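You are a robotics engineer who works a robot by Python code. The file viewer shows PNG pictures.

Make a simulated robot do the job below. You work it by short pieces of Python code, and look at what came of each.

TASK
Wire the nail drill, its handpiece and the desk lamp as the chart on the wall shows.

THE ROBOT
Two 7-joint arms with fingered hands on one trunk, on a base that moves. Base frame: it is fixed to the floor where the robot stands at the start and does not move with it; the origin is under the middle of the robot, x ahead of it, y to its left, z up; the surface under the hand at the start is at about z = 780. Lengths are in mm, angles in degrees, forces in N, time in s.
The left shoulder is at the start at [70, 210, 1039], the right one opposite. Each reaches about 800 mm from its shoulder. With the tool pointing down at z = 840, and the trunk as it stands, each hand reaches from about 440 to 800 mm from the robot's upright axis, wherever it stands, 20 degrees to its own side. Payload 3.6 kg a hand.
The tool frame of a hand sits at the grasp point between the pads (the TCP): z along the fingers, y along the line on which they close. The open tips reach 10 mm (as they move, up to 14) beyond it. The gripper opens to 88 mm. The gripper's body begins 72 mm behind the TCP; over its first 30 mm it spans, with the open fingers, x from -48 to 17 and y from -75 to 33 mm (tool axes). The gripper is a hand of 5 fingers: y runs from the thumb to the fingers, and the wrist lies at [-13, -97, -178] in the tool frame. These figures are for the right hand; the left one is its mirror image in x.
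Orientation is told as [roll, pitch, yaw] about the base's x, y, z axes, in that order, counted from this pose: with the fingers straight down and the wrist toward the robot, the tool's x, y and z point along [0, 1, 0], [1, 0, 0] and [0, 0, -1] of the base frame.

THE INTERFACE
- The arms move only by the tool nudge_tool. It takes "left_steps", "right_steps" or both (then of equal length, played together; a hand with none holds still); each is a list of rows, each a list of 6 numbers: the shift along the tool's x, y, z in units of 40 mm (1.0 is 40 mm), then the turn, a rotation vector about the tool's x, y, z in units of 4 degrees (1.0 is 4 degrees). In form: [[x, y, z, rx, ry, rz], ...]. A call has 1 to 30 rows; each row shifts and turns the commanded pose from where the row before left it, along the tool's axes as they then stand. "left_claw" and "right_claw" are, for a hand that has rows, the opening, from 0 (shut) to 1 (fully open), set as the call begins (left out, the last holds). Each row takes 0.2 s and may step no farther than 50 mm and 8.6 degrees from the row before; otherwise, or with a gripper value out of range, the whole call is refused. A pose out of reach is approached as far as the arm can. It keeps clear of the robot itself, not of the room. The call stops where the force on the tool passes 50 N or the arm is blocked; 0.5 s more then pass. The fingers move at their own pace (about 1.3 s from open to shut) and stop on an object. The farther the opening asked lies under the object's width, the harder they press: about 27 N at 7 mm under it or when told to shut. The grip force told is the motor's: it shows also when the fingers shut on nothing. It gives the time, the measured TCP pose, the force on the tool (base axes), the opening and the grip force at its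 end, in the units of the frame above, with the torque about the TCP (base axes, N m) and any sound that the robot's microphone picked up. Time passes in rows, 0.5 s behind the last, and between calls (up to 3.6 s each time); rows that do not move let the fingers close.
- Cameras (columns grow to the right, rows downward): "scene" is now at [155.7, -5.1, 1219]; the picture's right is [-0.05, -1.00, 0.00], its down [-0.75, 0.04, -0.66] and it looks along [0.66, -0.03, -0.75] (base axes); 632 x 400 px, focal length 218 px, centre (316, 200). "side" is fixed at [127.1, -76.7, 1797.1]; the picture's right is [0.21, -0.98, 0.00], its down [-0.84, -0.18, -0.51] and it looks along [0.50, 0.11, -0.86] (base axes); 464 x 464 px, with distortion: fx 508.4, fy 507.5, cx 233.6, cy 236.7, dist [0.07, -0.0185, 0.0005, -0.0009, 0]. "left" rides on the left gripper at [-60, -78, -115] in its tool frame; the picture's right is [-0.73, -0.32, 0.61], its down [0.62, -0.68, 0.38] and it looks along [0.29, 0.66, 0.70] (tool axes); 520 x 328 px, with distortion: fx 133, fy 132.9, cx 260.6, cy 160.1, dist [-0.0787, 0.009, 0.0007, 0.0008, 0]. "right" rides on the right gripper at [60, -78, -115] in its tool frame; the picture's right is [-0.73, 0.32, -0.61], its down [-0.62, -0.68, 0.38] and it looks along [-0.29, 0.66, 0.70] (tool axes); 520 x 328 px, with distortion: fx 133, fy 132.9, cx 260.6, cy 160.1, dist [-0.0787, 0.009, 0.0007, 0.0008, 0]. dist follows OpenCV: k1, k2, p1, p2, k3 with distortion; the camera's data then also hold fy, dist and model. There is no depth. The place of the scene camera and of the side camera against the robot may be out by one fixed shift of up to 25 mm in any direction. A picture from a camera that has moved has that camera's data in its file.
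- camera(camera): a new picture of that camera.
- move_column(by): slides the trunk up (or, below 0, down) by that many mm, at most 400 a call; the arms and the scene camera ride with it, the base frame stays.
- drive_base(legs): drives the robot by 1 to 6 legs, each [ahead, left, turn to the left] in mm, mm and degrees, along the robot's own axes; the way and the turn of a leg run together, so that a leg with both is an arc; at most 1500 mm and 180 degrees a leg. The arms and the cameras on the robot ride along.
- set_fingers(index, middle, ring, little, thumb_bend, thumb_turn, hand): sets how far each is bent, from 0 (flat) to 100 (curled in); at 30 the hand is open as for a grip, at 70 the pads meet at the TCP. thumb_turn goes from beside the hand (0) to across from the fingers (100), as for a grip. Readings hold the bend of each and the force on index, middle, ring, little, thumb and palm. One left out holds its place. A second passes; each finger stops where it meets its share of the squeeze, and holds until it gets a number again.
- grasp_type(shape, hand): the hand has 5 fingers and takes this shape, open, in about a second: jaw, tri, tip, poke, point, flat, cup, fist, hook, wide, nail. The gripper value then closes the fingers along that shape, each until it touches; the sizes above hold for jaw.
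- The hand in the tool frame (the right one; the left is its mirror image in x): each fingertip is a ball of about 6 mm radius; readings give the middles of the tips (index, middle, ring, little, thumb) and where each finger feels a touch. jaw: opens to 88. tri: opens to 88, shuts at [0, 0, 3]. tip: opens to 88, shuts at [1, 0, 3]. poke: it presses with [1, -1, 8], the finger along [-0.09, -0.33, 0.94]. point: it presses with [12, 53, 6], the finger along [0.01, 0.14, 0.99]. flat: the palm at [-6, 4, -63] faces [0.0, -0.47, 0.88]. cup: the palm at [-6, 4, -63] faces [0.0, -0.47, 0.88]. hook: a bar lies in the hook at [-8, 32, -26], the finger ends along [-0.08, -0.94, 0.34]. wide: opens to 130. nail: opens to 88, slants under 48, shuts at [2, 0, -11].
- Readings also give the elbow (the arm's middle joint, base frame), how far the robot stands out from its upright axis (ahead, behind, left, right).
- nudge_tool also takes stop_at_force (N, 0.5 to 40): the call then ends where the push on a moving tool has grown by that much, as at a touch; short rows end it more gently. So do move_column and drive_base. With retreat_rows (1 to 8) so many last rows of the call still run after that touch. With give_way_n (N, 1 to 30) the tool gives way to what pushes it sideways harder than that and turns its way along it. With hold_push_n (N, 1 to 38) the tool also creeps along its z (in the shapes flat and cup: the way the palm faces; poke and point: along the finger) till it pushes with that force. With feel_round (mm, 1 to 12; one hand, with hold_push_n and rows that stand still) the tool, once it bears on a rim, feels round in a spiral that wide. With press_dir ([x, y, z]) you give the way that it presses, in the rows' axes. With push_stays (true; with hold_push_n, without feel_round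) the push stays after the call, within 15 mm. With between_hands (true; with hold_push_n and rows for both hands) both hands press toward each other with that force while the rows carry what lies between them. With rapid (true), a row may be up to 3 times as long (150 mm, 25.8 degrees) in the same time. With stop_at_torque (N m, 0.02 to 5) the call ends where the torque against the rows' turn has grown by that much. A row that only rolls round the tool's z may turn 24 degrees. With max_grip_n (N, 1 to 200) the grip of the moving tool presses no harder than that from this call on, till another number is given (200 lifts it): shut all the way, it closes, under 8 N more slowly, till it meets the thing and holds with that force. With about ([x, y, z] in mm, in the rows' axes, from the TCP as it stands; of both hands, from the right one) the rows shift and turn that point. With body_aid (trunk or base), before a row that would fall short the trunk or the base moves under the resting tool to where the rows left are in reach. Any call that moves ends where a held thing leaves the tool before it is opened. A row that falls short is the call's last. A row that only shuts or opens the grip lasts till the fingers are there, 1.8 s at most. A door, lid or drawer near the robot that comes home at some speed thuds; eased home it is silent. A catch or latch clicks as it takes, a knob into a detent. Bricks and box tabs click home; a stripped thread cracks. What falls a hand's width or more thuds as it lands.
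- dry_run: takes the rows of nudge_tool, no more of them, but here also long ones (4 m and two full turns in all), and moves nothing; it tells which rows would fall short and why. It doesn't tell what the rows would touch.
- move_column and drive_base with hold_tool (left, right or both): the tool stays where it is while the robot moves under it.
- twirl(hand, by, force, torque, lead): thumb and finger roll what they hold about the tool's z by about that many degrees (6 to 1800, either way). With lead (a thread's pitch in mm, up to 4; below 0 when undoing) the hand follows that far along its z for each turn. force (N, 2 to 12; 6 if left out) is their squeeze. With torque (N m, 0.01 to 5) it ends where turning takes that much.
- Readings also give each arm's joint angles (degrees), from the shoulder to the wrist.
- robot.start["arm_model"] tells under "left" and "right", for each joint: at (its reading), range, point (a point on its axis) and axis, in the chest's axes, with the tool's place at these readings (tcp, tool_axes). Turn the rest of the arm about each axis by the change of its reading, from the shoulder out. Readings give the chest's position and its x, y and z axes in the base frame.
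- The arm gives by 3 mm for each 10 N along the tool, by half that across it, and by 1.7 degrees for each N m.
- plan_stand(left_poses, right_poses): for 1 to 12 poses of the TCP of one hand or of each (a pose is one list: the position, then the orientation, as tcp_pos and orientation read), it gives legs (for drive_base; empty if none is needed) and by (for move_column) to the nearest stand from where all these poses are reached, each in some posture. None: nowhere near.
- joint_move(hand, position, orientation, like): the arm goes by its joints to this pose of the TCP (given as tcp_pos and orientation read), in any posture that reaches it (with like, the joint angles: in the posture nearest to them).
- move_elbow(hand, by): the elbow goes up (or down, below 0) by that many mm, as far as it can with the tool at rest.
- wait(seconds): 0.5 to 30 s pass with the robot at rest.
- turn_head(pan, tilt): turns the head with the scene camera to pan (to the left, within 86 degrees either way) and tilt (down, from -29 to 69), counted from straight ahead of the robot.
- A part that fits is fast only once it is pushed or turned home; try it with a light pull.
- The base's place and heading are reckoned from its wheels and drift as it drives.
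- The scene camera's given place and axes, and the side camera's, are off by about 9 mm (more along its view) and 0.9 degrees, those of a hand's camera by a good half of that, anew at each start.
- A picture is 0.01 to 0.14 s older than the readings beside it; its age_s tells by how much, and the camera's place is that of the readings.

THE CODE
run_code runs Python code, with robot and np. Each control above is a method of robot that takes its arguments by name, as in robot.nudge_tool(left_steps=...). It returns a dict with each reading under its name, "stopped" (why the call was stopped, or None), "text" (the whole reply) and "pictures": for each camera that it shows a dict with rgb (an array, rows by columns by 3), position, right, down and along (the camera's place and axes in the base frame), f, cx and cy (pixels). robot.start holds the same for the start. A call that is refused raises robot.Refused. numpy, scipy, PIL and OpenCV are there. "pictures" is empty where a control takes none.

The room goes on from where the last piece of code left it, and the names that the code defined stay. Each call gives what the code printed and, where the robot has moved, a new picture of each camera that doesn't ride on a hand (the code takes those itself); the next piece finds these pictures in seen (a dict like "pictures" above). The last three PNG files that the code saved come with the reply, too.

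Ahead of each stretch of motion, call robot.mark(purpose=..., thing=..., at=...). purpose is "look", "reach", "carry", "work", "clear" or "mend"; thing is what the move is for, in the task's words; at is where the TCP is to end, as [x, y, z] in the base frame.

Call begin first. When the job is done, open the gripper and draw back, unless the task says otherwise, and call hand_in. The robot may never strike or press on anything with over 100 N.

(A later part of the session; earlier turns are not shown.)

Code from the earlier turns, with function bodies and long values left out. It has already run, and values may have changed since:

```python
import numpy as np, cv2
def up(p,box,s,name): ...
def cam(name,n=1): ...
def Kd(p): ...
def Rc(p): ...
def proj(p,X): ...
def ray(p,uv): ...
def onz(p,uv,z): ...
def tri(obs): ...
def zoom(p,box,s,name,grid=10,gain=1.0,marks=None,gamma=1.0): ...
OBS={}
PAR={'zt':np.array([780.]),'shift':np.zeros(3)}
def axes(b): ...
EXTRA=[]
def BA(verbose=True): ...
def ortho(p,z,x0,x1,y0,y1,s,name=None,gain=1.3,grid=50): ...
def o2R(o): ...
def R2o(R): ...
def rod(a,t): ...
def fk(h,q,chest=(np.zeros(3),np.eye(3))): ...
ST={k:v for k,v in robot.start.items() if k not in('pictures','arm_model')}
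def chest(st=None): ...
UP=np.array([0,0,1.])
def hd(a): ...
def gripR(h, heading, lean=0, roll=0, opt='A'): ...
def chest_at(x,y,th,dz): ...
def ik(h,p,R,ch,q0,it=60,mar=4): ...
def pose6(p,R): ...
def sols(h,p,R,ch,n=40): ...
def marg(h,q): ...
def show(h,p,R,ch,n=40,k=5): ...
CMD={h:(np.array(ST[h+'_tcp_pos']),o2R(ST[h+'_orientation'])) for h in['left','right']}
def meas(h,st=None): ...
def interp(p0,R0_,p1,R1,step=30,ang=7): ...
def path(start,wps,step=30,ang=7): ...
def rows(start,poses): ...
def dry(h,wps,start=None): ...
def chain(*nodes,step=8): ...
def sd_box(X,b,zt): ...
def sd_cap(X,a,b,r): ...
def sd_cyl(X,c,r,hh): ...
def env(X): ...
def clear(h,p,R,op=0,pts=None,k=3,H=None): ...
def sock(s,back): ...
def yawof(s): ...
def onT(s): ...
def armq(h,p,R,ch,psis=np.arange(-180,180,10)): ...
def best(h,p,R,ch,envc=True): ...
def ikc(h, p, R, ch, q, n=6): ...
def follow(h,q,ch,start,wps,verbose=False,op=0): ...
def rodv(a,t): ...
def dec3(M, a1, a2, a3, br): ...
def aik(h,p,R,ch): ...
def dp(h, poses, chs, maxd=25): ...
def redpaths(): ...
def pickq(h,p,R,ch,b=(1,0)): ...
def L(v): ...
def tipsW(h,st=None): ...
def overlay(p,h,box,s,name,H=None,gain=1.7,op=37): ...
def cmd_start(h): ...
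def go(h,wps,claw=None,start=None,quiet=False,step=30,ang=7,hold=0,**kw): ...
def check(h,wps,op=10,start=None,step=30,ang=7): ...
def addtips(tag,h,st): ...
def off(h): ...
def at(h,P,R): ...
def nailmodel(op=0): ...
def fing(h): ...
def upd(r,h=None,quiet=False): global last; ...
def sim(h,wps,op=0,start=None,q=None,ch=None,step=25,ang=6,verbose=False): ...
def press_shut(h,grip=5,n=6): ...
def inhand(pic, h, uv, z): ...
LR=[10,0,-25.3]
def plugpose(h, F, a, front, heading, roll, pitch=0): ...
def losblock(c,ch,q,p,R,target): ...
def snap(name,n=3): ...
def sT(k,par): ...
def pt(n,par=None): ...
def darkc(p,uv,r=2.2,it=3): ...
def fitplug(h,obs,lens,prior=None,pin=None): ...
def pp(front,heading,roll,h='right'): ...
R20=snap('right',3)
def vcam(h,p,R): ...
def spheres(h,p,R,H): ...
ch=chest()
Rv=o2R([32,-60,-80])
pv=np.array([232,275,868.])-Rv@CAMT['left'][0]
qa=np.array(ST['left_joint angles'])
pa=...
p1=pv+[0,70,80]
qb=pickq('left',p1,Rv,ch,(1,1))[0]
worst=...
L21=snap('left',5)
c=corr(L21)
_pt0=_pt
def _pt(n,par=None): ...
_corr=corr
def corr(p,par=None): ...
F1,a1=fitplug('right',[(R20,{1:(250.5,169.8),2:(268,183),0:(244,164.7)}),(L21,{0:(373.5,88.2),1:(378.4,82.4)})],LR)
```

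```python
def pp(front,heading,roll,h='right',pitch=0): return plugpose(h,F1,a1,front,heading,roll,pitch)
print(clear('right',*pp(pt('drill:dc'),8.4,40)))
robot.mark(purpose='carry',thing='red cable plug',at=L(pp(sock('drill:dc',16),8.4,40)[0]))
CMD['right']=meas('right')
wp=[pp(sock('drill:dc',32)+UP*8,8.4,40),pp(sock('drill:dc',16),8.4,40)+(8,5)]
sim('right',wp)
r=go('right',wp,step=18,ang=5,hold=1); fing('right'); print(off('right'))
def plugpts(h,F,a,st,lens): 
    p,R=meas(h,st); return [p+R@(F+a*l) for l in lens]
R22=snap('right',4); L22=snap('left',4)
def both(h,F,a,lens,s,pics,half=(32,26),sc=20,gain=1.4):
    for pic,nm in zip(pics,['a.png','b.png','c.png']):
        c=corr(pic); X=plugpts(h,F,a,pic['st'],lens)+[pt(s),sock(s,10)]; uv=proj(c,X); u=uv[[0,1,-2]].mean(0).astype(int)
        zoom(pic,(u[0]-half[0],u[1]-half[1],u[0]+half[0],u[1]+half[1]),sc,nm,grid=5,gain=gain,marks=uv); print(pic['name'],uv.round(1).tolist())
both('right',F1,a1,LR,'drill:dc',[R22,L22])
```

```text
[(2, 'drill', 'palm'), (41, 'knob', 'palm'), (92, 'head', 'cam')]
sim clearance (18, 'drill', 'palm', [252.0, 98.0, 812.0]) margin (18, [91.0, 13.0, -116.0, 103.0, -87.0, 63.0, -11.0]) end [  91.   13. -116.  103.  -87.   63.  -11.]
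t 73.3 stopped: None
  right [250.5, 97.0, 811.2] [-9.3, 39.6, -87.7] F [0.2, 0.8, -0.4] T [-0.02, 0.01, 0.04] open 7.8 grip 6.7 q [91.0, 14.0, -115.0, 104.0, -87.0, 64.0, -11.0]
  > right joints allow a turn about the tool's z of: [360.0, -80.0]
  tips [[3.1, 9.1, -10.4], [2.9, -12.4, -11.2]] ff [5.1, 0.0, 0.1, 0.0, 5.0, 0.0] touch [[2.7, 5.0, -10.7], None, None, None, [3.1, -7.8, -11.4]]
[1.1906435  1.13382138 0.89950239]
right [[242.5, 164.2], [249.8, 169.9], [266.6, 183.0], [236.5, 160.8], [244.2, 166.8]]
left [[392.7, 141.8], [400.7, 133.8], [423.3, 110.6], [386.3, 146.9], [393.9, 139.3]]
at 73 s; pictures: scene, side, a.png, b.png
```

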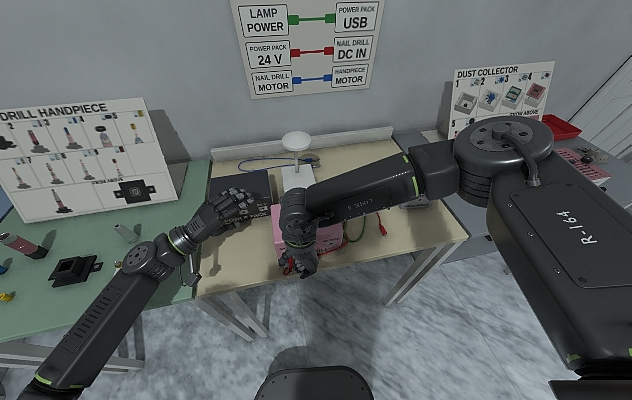

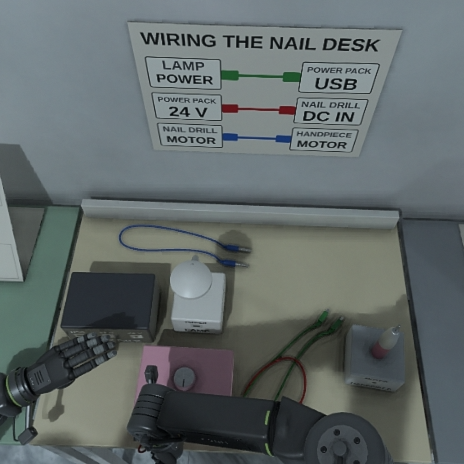

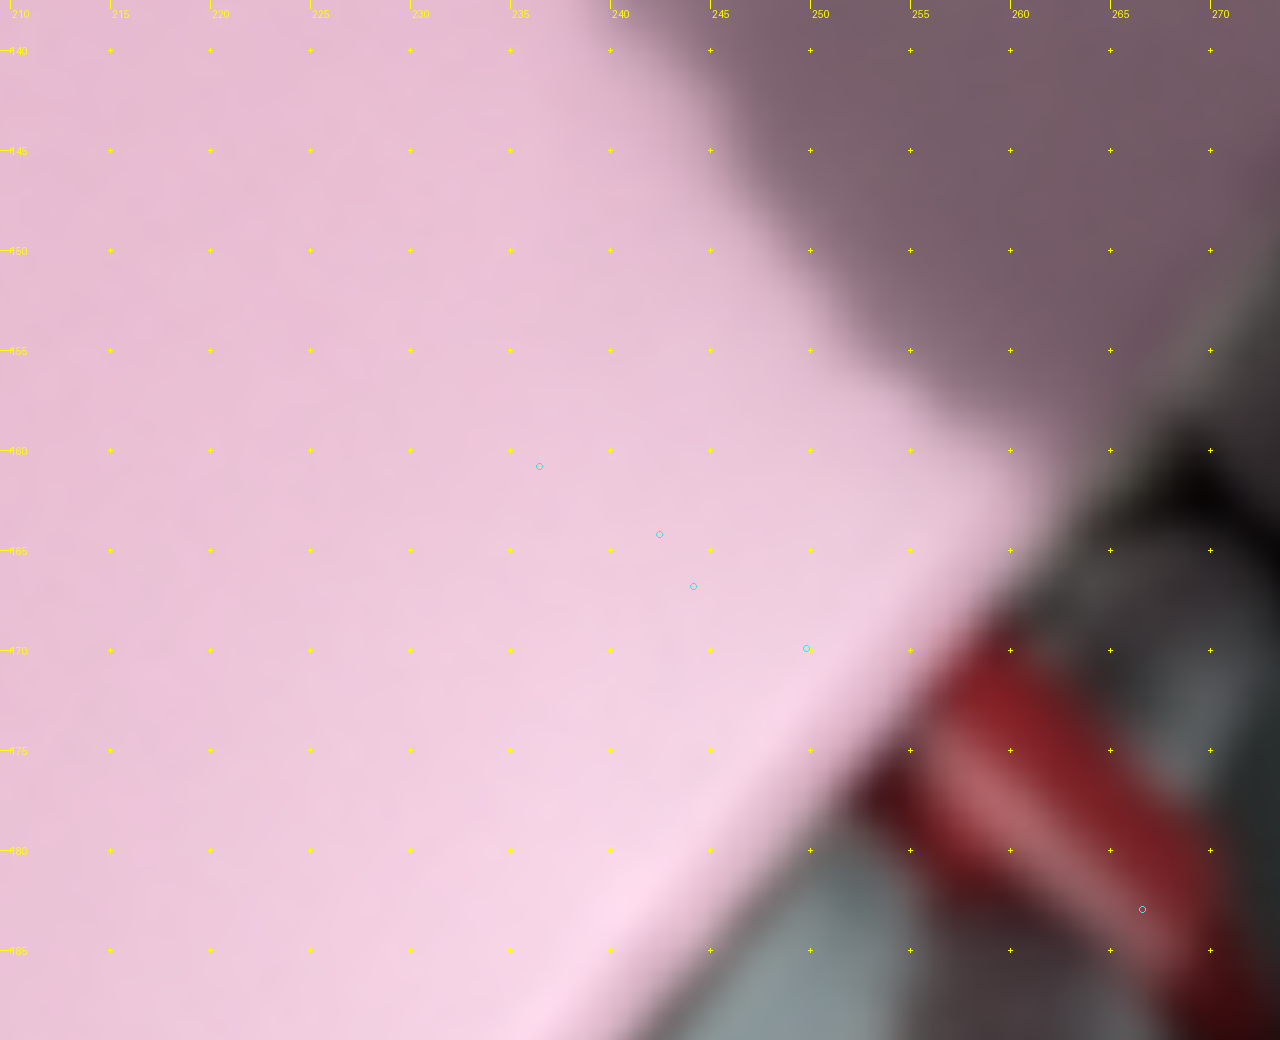

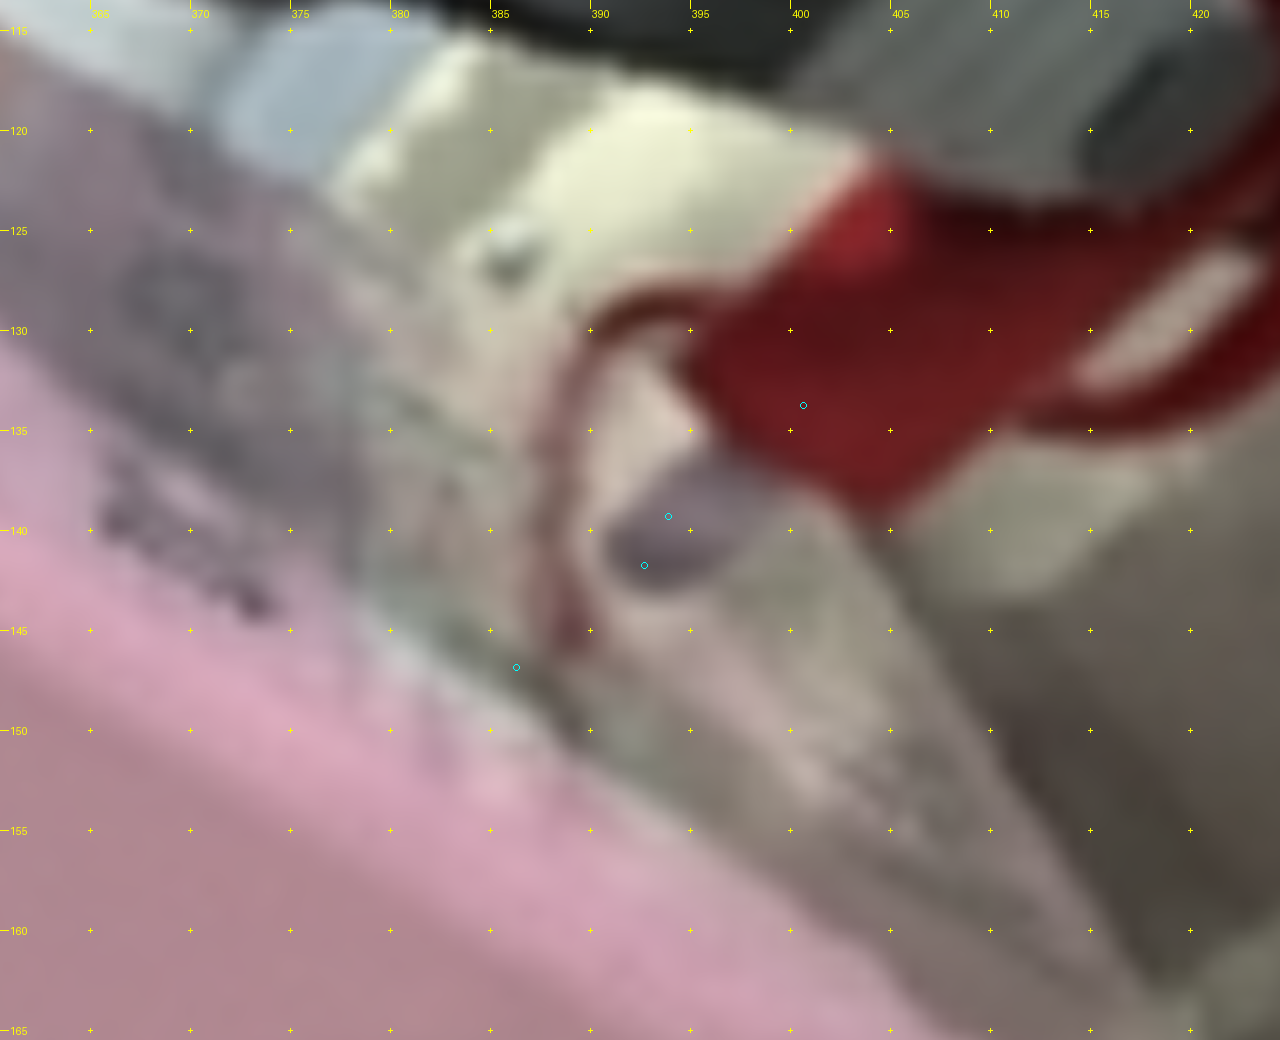

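```python
fD,lD=axes(PAR['drill']); p,R=CMD['right']
robot.mark(purpose='work',thing='red cable plug into nail drill DC IN',at=L(pp(pt('drill:dc'),8.4,40)[0]))
p1=p+lD*0.9+UP*0.6
r=go('right',[(p1+fD*3,R,3,5),(p1+fD*17,R,1,5)],stop_at_force=2.0); fing('right')
def tiprel(h,F,a,lens,s,st=None):
    f,l=axes(PAR[s.split(':')[0]]); X=plugpts(h,F,a,ST if st is None else st,lens)[0]-pt(s); return np.array([X@f,X@l,X[2]]).round(1)
print('tip rel',tiprel('right',F1,a1,LR,'drill:dc'))
R23=snap('right',2); L23=snap('left',3); both('right',F1,a1,LR,'drill:dc',[L23]); overlay(R23,'right',(235,150,300,205),16,'b.png',gain=1.6)
```

```text
t 75.8 stopped: stopped in row 10 (right hand): the force on the tool changed by as much as was asked; the commanded pose now lies on the row's line, as far along as the tool got
  right [259.9, 97.4, 812.7] [-9.2, 39.6, -87.7] F [-0.7, 0.1, 0.2] T [-0.01, 0.03, 0.0] open 7.6 grip 6.4 q [91.0, 13.0, -114.0, 102.0, -86.0, 65.0, -12.0]
  > right joints allow a turn about the tool's z of: [360.0, -80.0]
  > stopped in row 10 (right hand): the force on the tool changed by as much as was asked; the commanded pose now lies on the row's line, as far along as the tool got
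  tips [[3.1, 9.1, -10.4], [1.6, -11.8, -10.8]] ff [5.1, 0.0, 0.1, 0.0, 5.3, 0.0] touch [[2.5, 4.8, -10.5], None, None, None, [2.7, -7.3, -10.9]]
tip rel [ 2.1 -1.9  0.4]
left [[384.4, 147.3], [391.8, 139.9], [412.7, 118.4], [386.5, 146.6], [394.1, 139.0]]
at 76 s; pictures: scene, side, a.png, b.png
```

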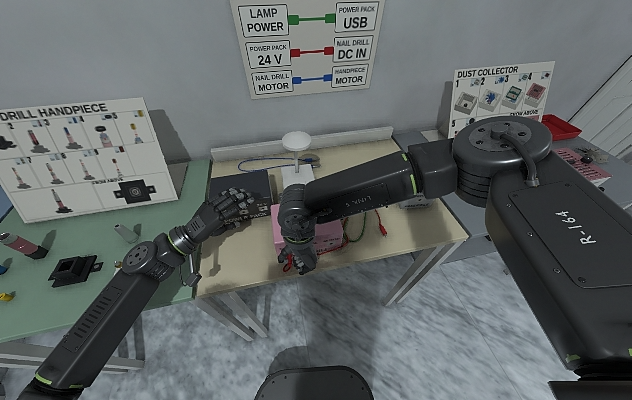

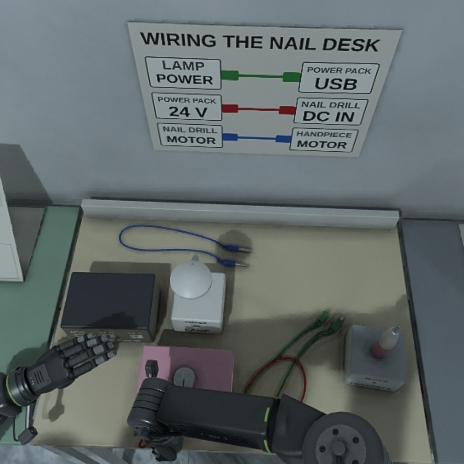

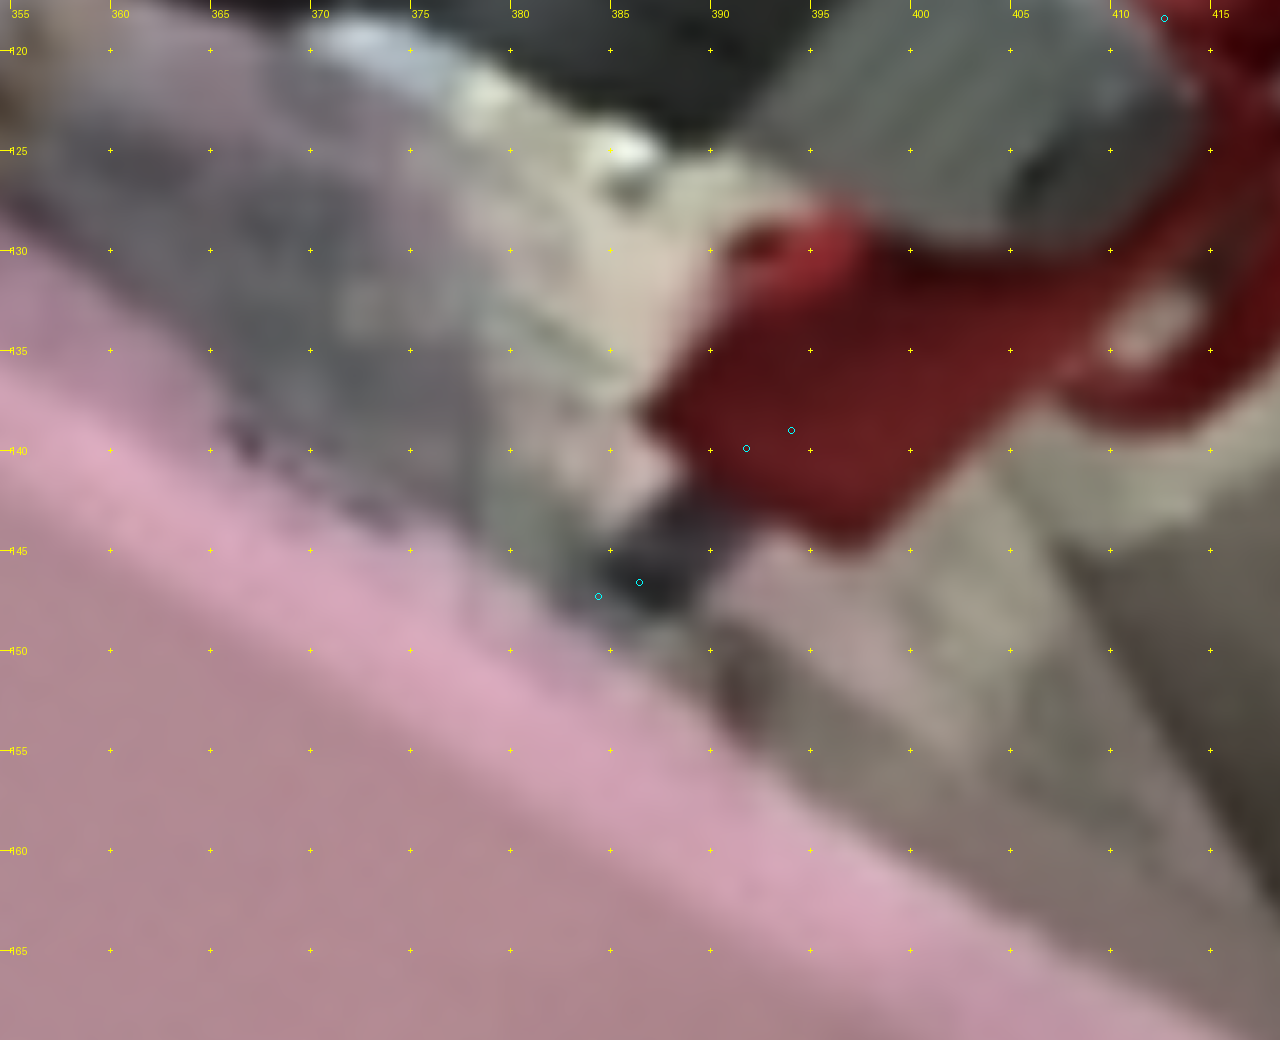

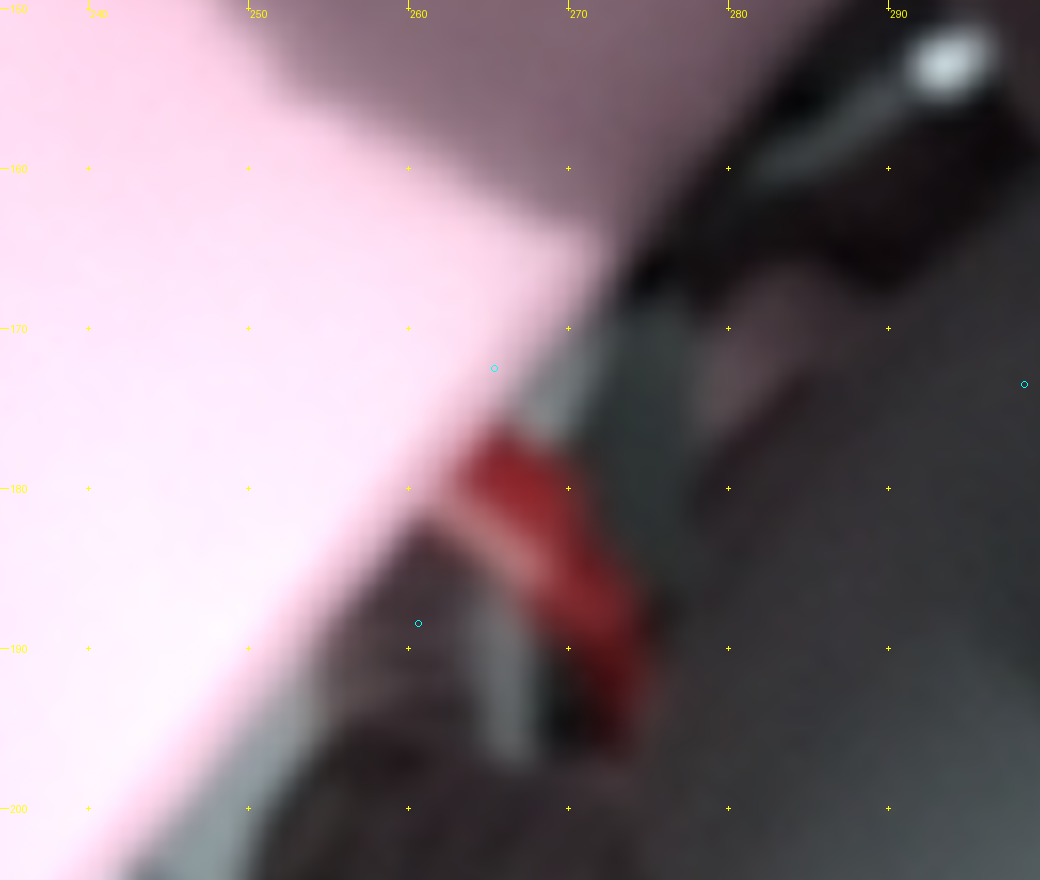

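```python
p,R=CMD['right']
r=go('right',[(p+fD*1+lD*0.8,R,2,5),(p+fD*10+lD*0.8,R,1,5)],stop_at_force=5.0); fing('right')
print('tip rel',tiprel('right',F1,a1,LR,'drill:dc'))
L24=snap('left',3); both('right',F1,a1,LR,'drill:dc',[L24]); R24=snap('right',2); overlay(R24,'right',(235,150,300,205),16,'b.png',gain=1.6)
```

```text
t 77.6 stopped: stopped in row 6 (right hand): the force on the tool changed by as much as was asked; the commanded pose now lies on the row's line, as far along as the tool got
  right [260.6, 99.0, 811.6] [-9.2, 39.6, -87.7] F [-2.3, -0.3, 0.0] T [0.01, -0.02, -0.03] open 7.5 grip 6.4 q [91.0, 13.0, -114.0, 101.0, -86.0, 65.0, -13.0]
  > right joints allow a turn about the tool's z of: [360.0, -80.0]
  > stopped in row 6 (right hand): the force on the tool changed by as much as was asked; the commanded pose now lies on the row's line, as far along as the tool got
  tips [[3.1, 9.1, -10.4], [1.6, -11.8, -10.8]] ff [5.2, 0.0, 0.0, 0.0, 5.0, 0.1] touch [[3.3, 5.6, -10.1], None, None, None, [2.0, -7.7, -10.7]]
tip rel [ 3.  -0.4 -0.7]
left [[384.7, 149.3], [392.2, 141.9], [413.3, 120.5], [386.4, 146.9], [394.0, 139.3]]
at 78 s; pictures: scene, side, a.png, b.png
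```

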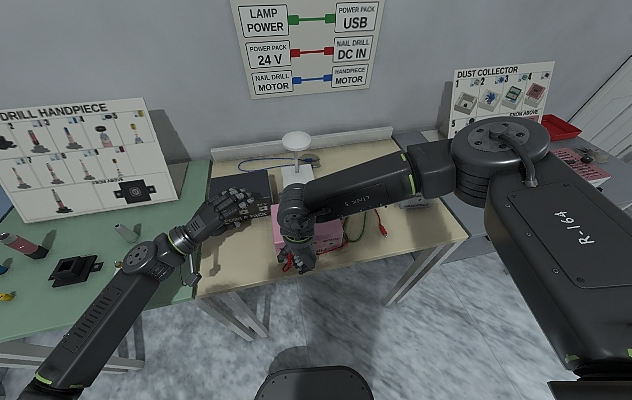

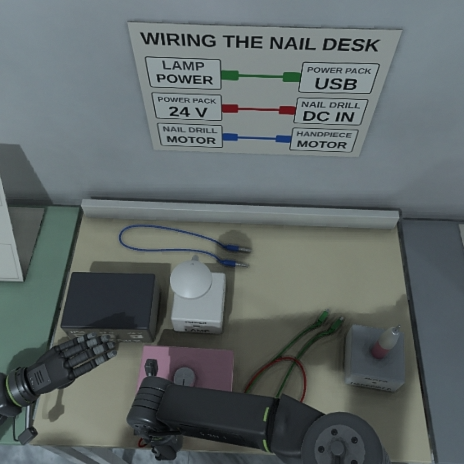

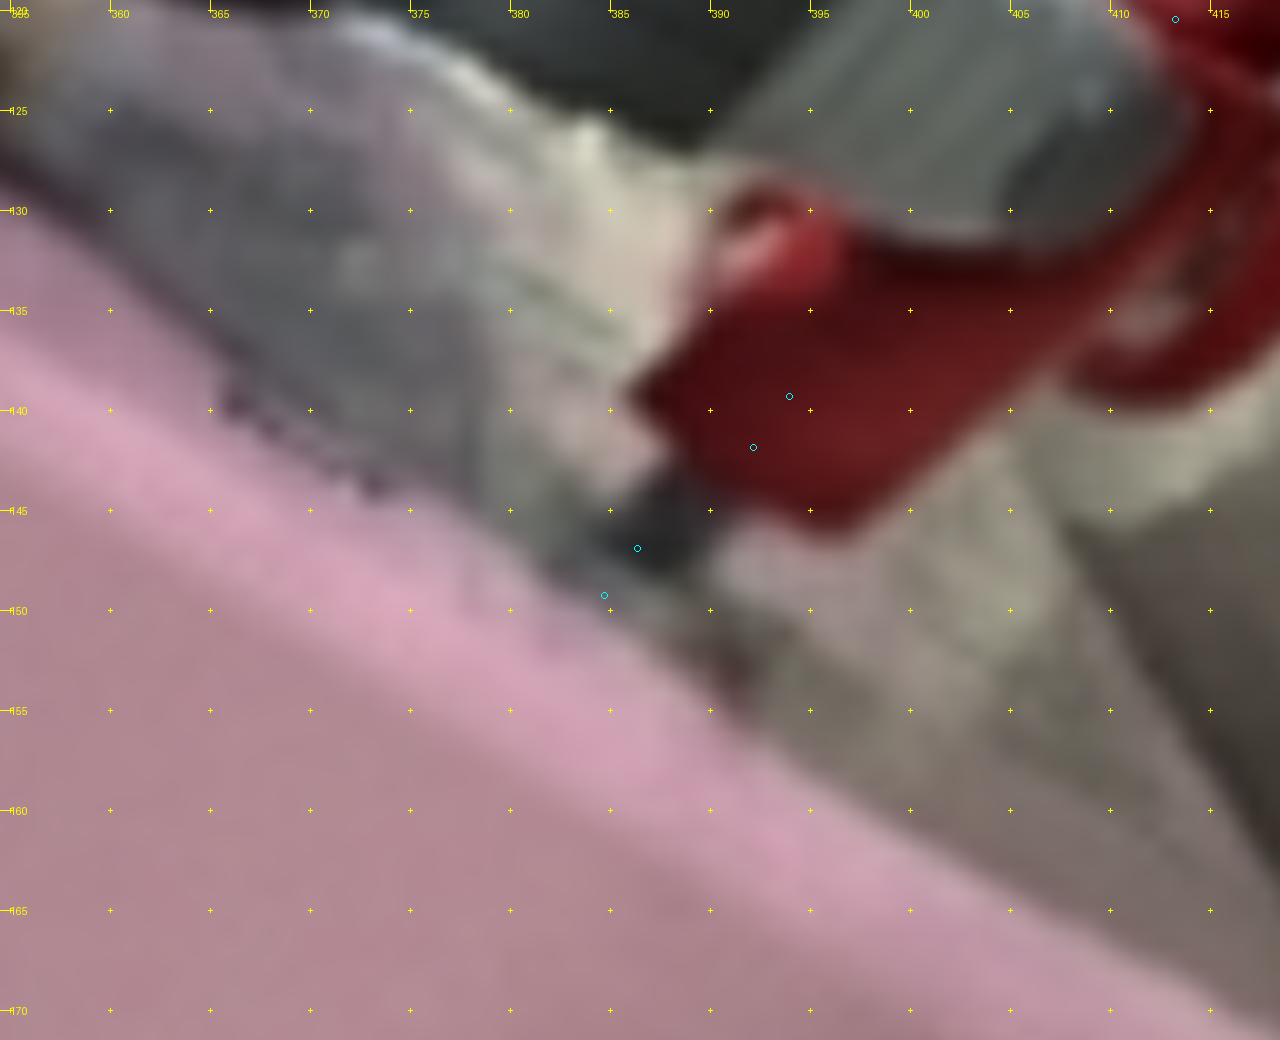

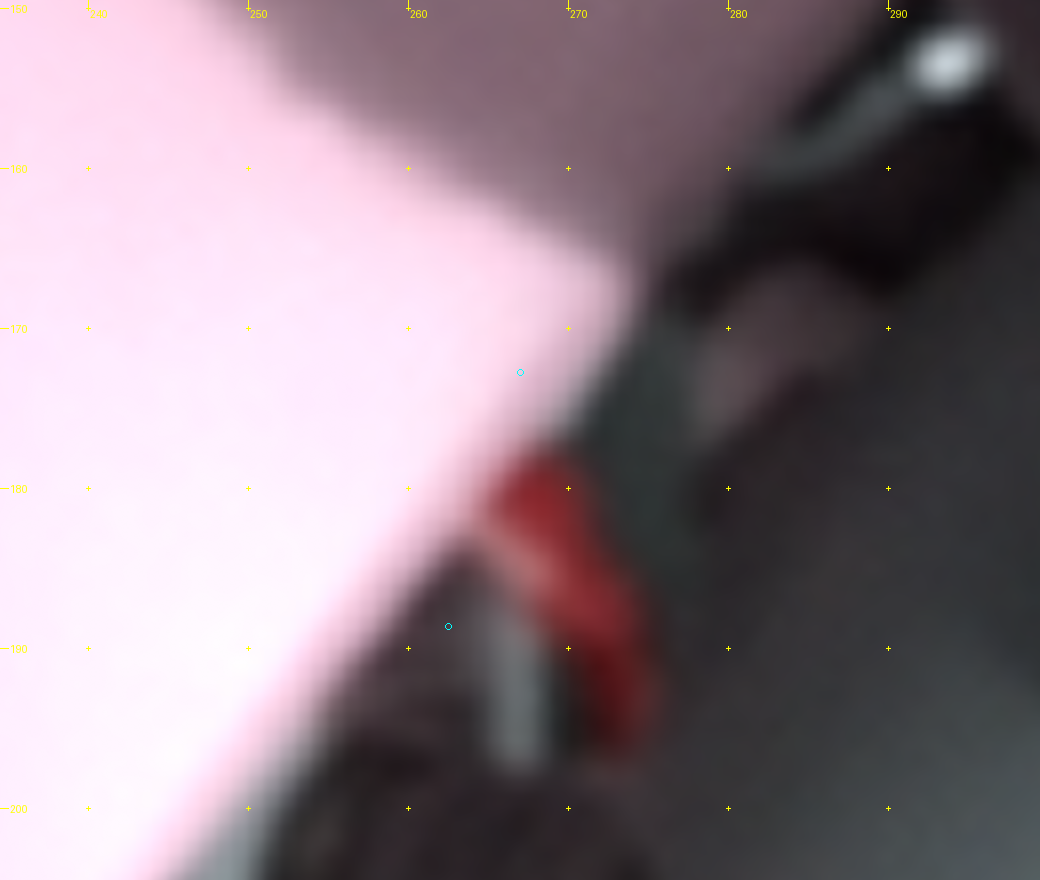

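```python
p,R=CMD['right']
r=go('right',[(p+UP*0.5,R,1,5),(p+UP*0.6,R,1,5),(p+UP*0.7,R,1,5),(p+fD*9+UP*0.7,R,1,5)],claw=0.0,max_grip_n=14,stop_at_force=9.0); fing('right')
print('tip rel',tiprel('right',F1,a1,LR,'drill:dc'))
L25=snap('left',3); both('right',F1,a1,LR,'drill:dc',[L25]); R25=snap('right',2); overlay(R25,'right',(235,150,300,205),16,'b.png',gain=1.6)
```

```text
t 80.6 stopped: None
  right [270.0, 101.5, 812.6] [-9.2, 39.4, -87.7] F [-2.6, 0.9, -0.4] T [0.02, -0.01, -0.05] open 6.7 grip 13.7 q [90.0, 13.0, -114.0, 99.0, -85.0, 65.0, -14.0]
  > right joints allow a turn about the tool's z of: [360.0, -240.0]
  tips [[2.8, 7.2, -10.1], [1.5, -10.9, -11.9]] ff [11.7, 0.0, 0.0, 0.1, 12.1, 0.1] touch [[2.4, 5.4, -11.0], None, None, None, [1.1, -5.7, -12.3]]
tip rel [12.6  0.7  0.4]
left [[377.1, 155.6], [384.1, 148.7], [403.9, 128.7], [386.4, 146.8], [394.0, 139.3]]
at 81 s; pictures: scene, side, a.png, b.png
```

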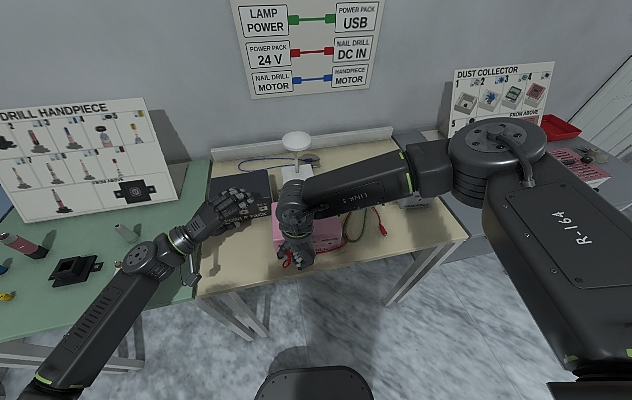

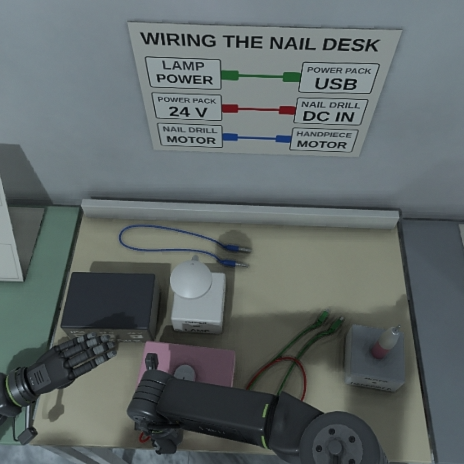

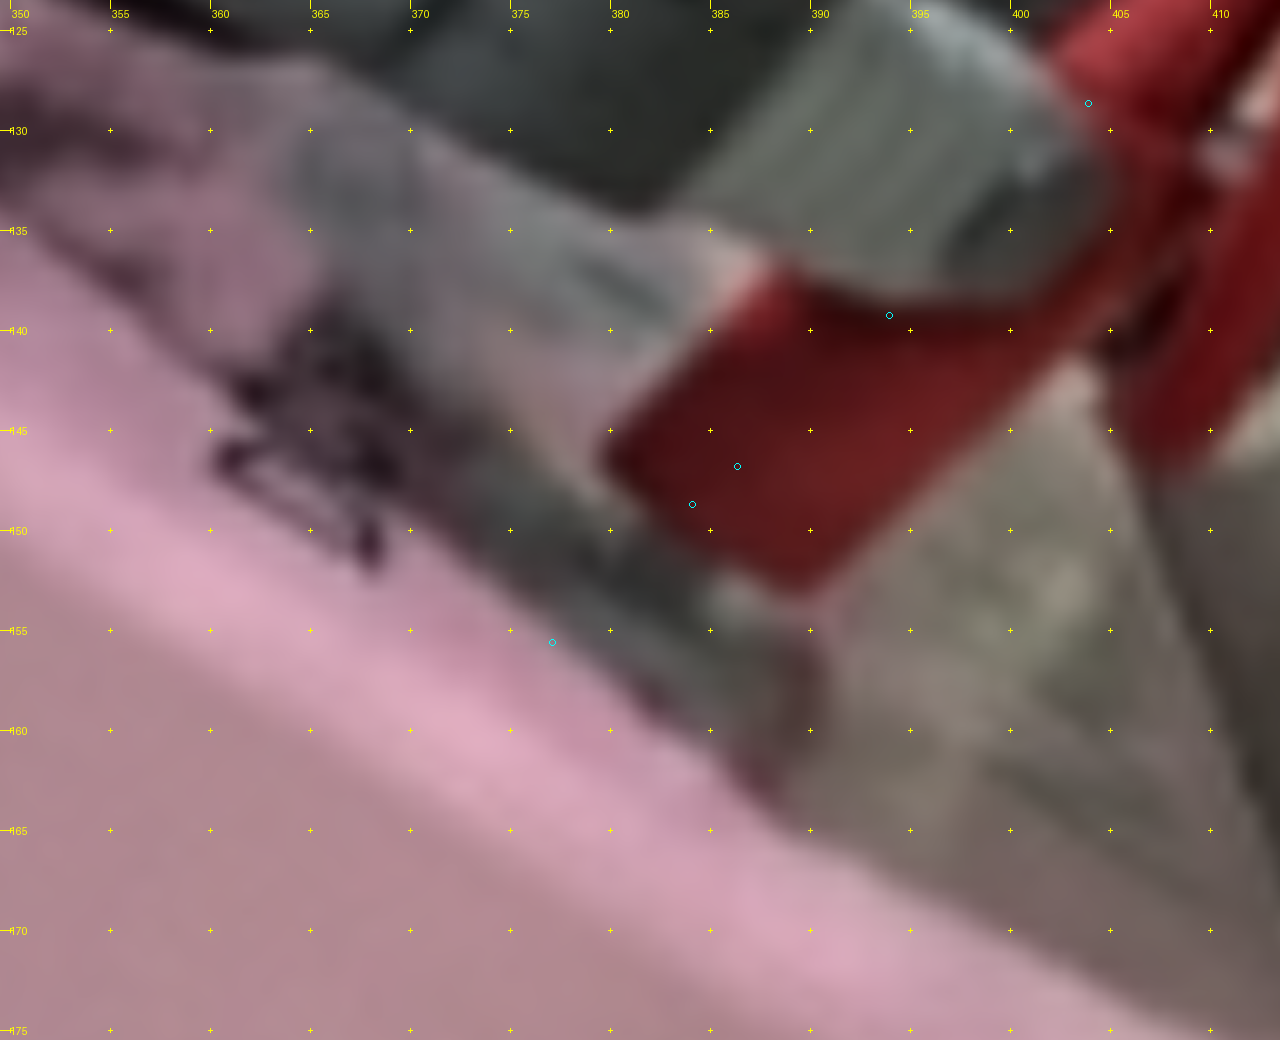

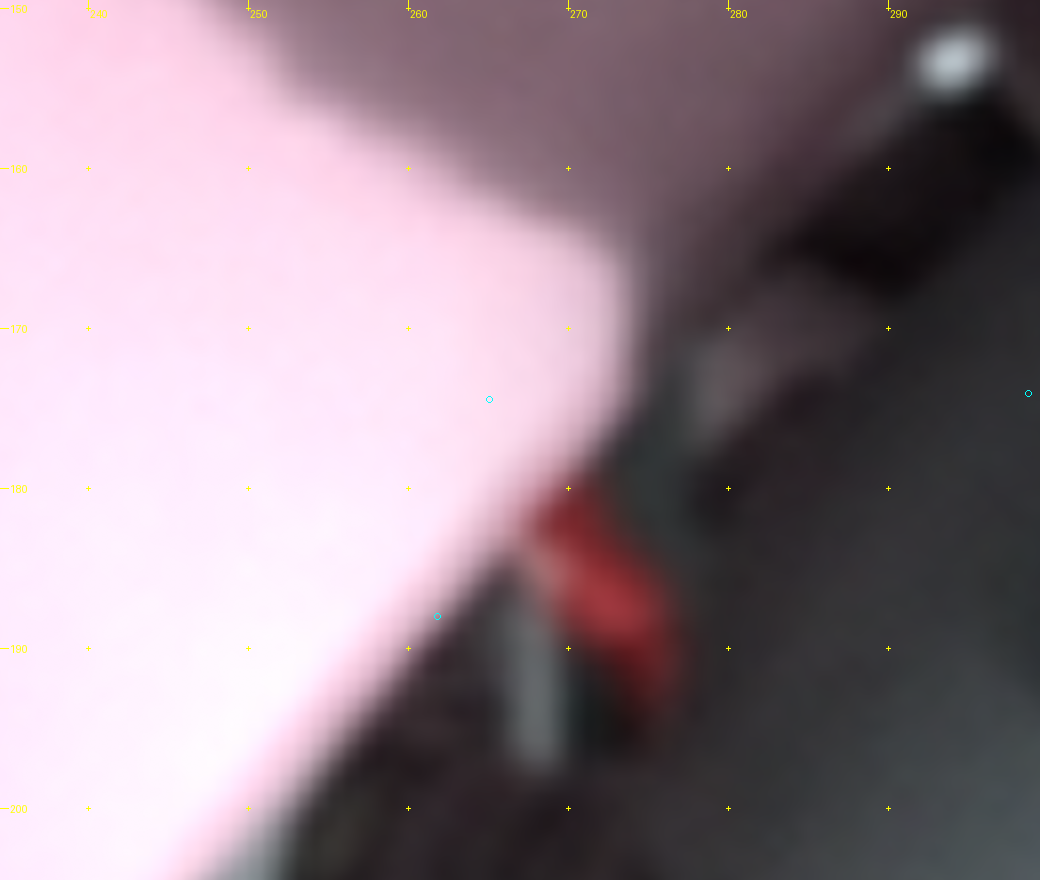

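```python
import inspect
print(list(OBS))
print(last['text'])
S26=snap('scene',4); D26=snap('side',4); L26=snap('left',4); R26=snap('right',4)
zoom(L26,(0,0,520,328),3,'a.png',grid=20,gain=1.3)
zoom(D26,(0,0,464,464),3,'b.png',grid=20,gain=1.2)
zoom(S26,(0,0,632,400),2,'c.png',grid=20,gain=1.2)
```

```text
['S0', 'D0', 'L0', 'R0', 'D3', 'S3', 'R3', 'S2', 'R2', 'L3', 'R4', 'R12', 'S19', 'L21', 'R20']
time: 80.6
left_tcp_pos: [358.3, 199.5, 903.0]
left_orientation: [31.8, -60.0, -79.7]
left_contact_force: [0.2, -1.2, -0.2]
left_ft_torque: [0.02, -0.01, 0.01]
left_opening: 87.5
left_gripper_force: 0.1
left_shape: jaw
left_bend: [30.0, 30.0, 30.0, 30.0, 30.0, 97.0]
left_finger forces: [0.0, 0.0, 0.1, 0.0, 0.0, 0.1]
left_fingertips: [[-5.9, 48.3, 1.5], [9.5, 50.1, 2.5], [23.1, 50.3, 0.3], [35.6, 47.8, -16.5], [0.2, -49.6, 0.8]]
left_joint angles: [-1.2, 38.9, -12.0, 107.5, 139.0, -34.2, -112.1]
left_elbow: [-36.7, 451.2, 896.4]
right_tcp_pos: [270.0, 101.5, 812.6]
right_orientation: [-9.2, 39.4, -87.7]
right_contact_force: [-2.6, 0.9, -0.4]
right_ft_torque: [0.02, -0.01, -0.05]
right_opening: 6.7
right_gripper_force: 13.7
right_shape: nail
right_bend: [74.0, 100.0, 100.0, 100.0, 50.0, 100.0]
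right_finger forces: [11.7, 0.0, 0.0, 0.1, 12.1, 0.1]
right_fingertips: [[2.8, 7.2, -10.1], [-6.9, -1.4, -50.6], [-20.8, -3.1, -54.9], [-31.0, -5.4, -59.5], [1.5, -10.9, -11.9]]
right_touch: [[2.4, 5.4, -11.0], -, -, -, [1.1, -5.7, -12.3]]
right_joint angles: [90.5, 12.6, -113.8, 99.0, -85.3, 65.3, -14.5]
right_elbow: [241.6, -200.5, 1129.0]
right joints allow a turn about the tool's z of: [360.0, -240.0]
trunk travel left (down, up): [-675.0, 265.0]
robot x, y, heading: [-135.3, 55.0, -0.2]
stands out: [522.0, 267.0, 474.0, 314.0]
chest position: [-129.9, 53.7, 1140.6]
chest axes: [[1.0, -0.0027, -0.0019], [0.0027, 1.0, -0.0011], [0.0019, 0.0011, 1.0]]
head pan, tilt: [-2.8, 48.7]
at 81 s; pictures: a.png, b.png, c.png
```

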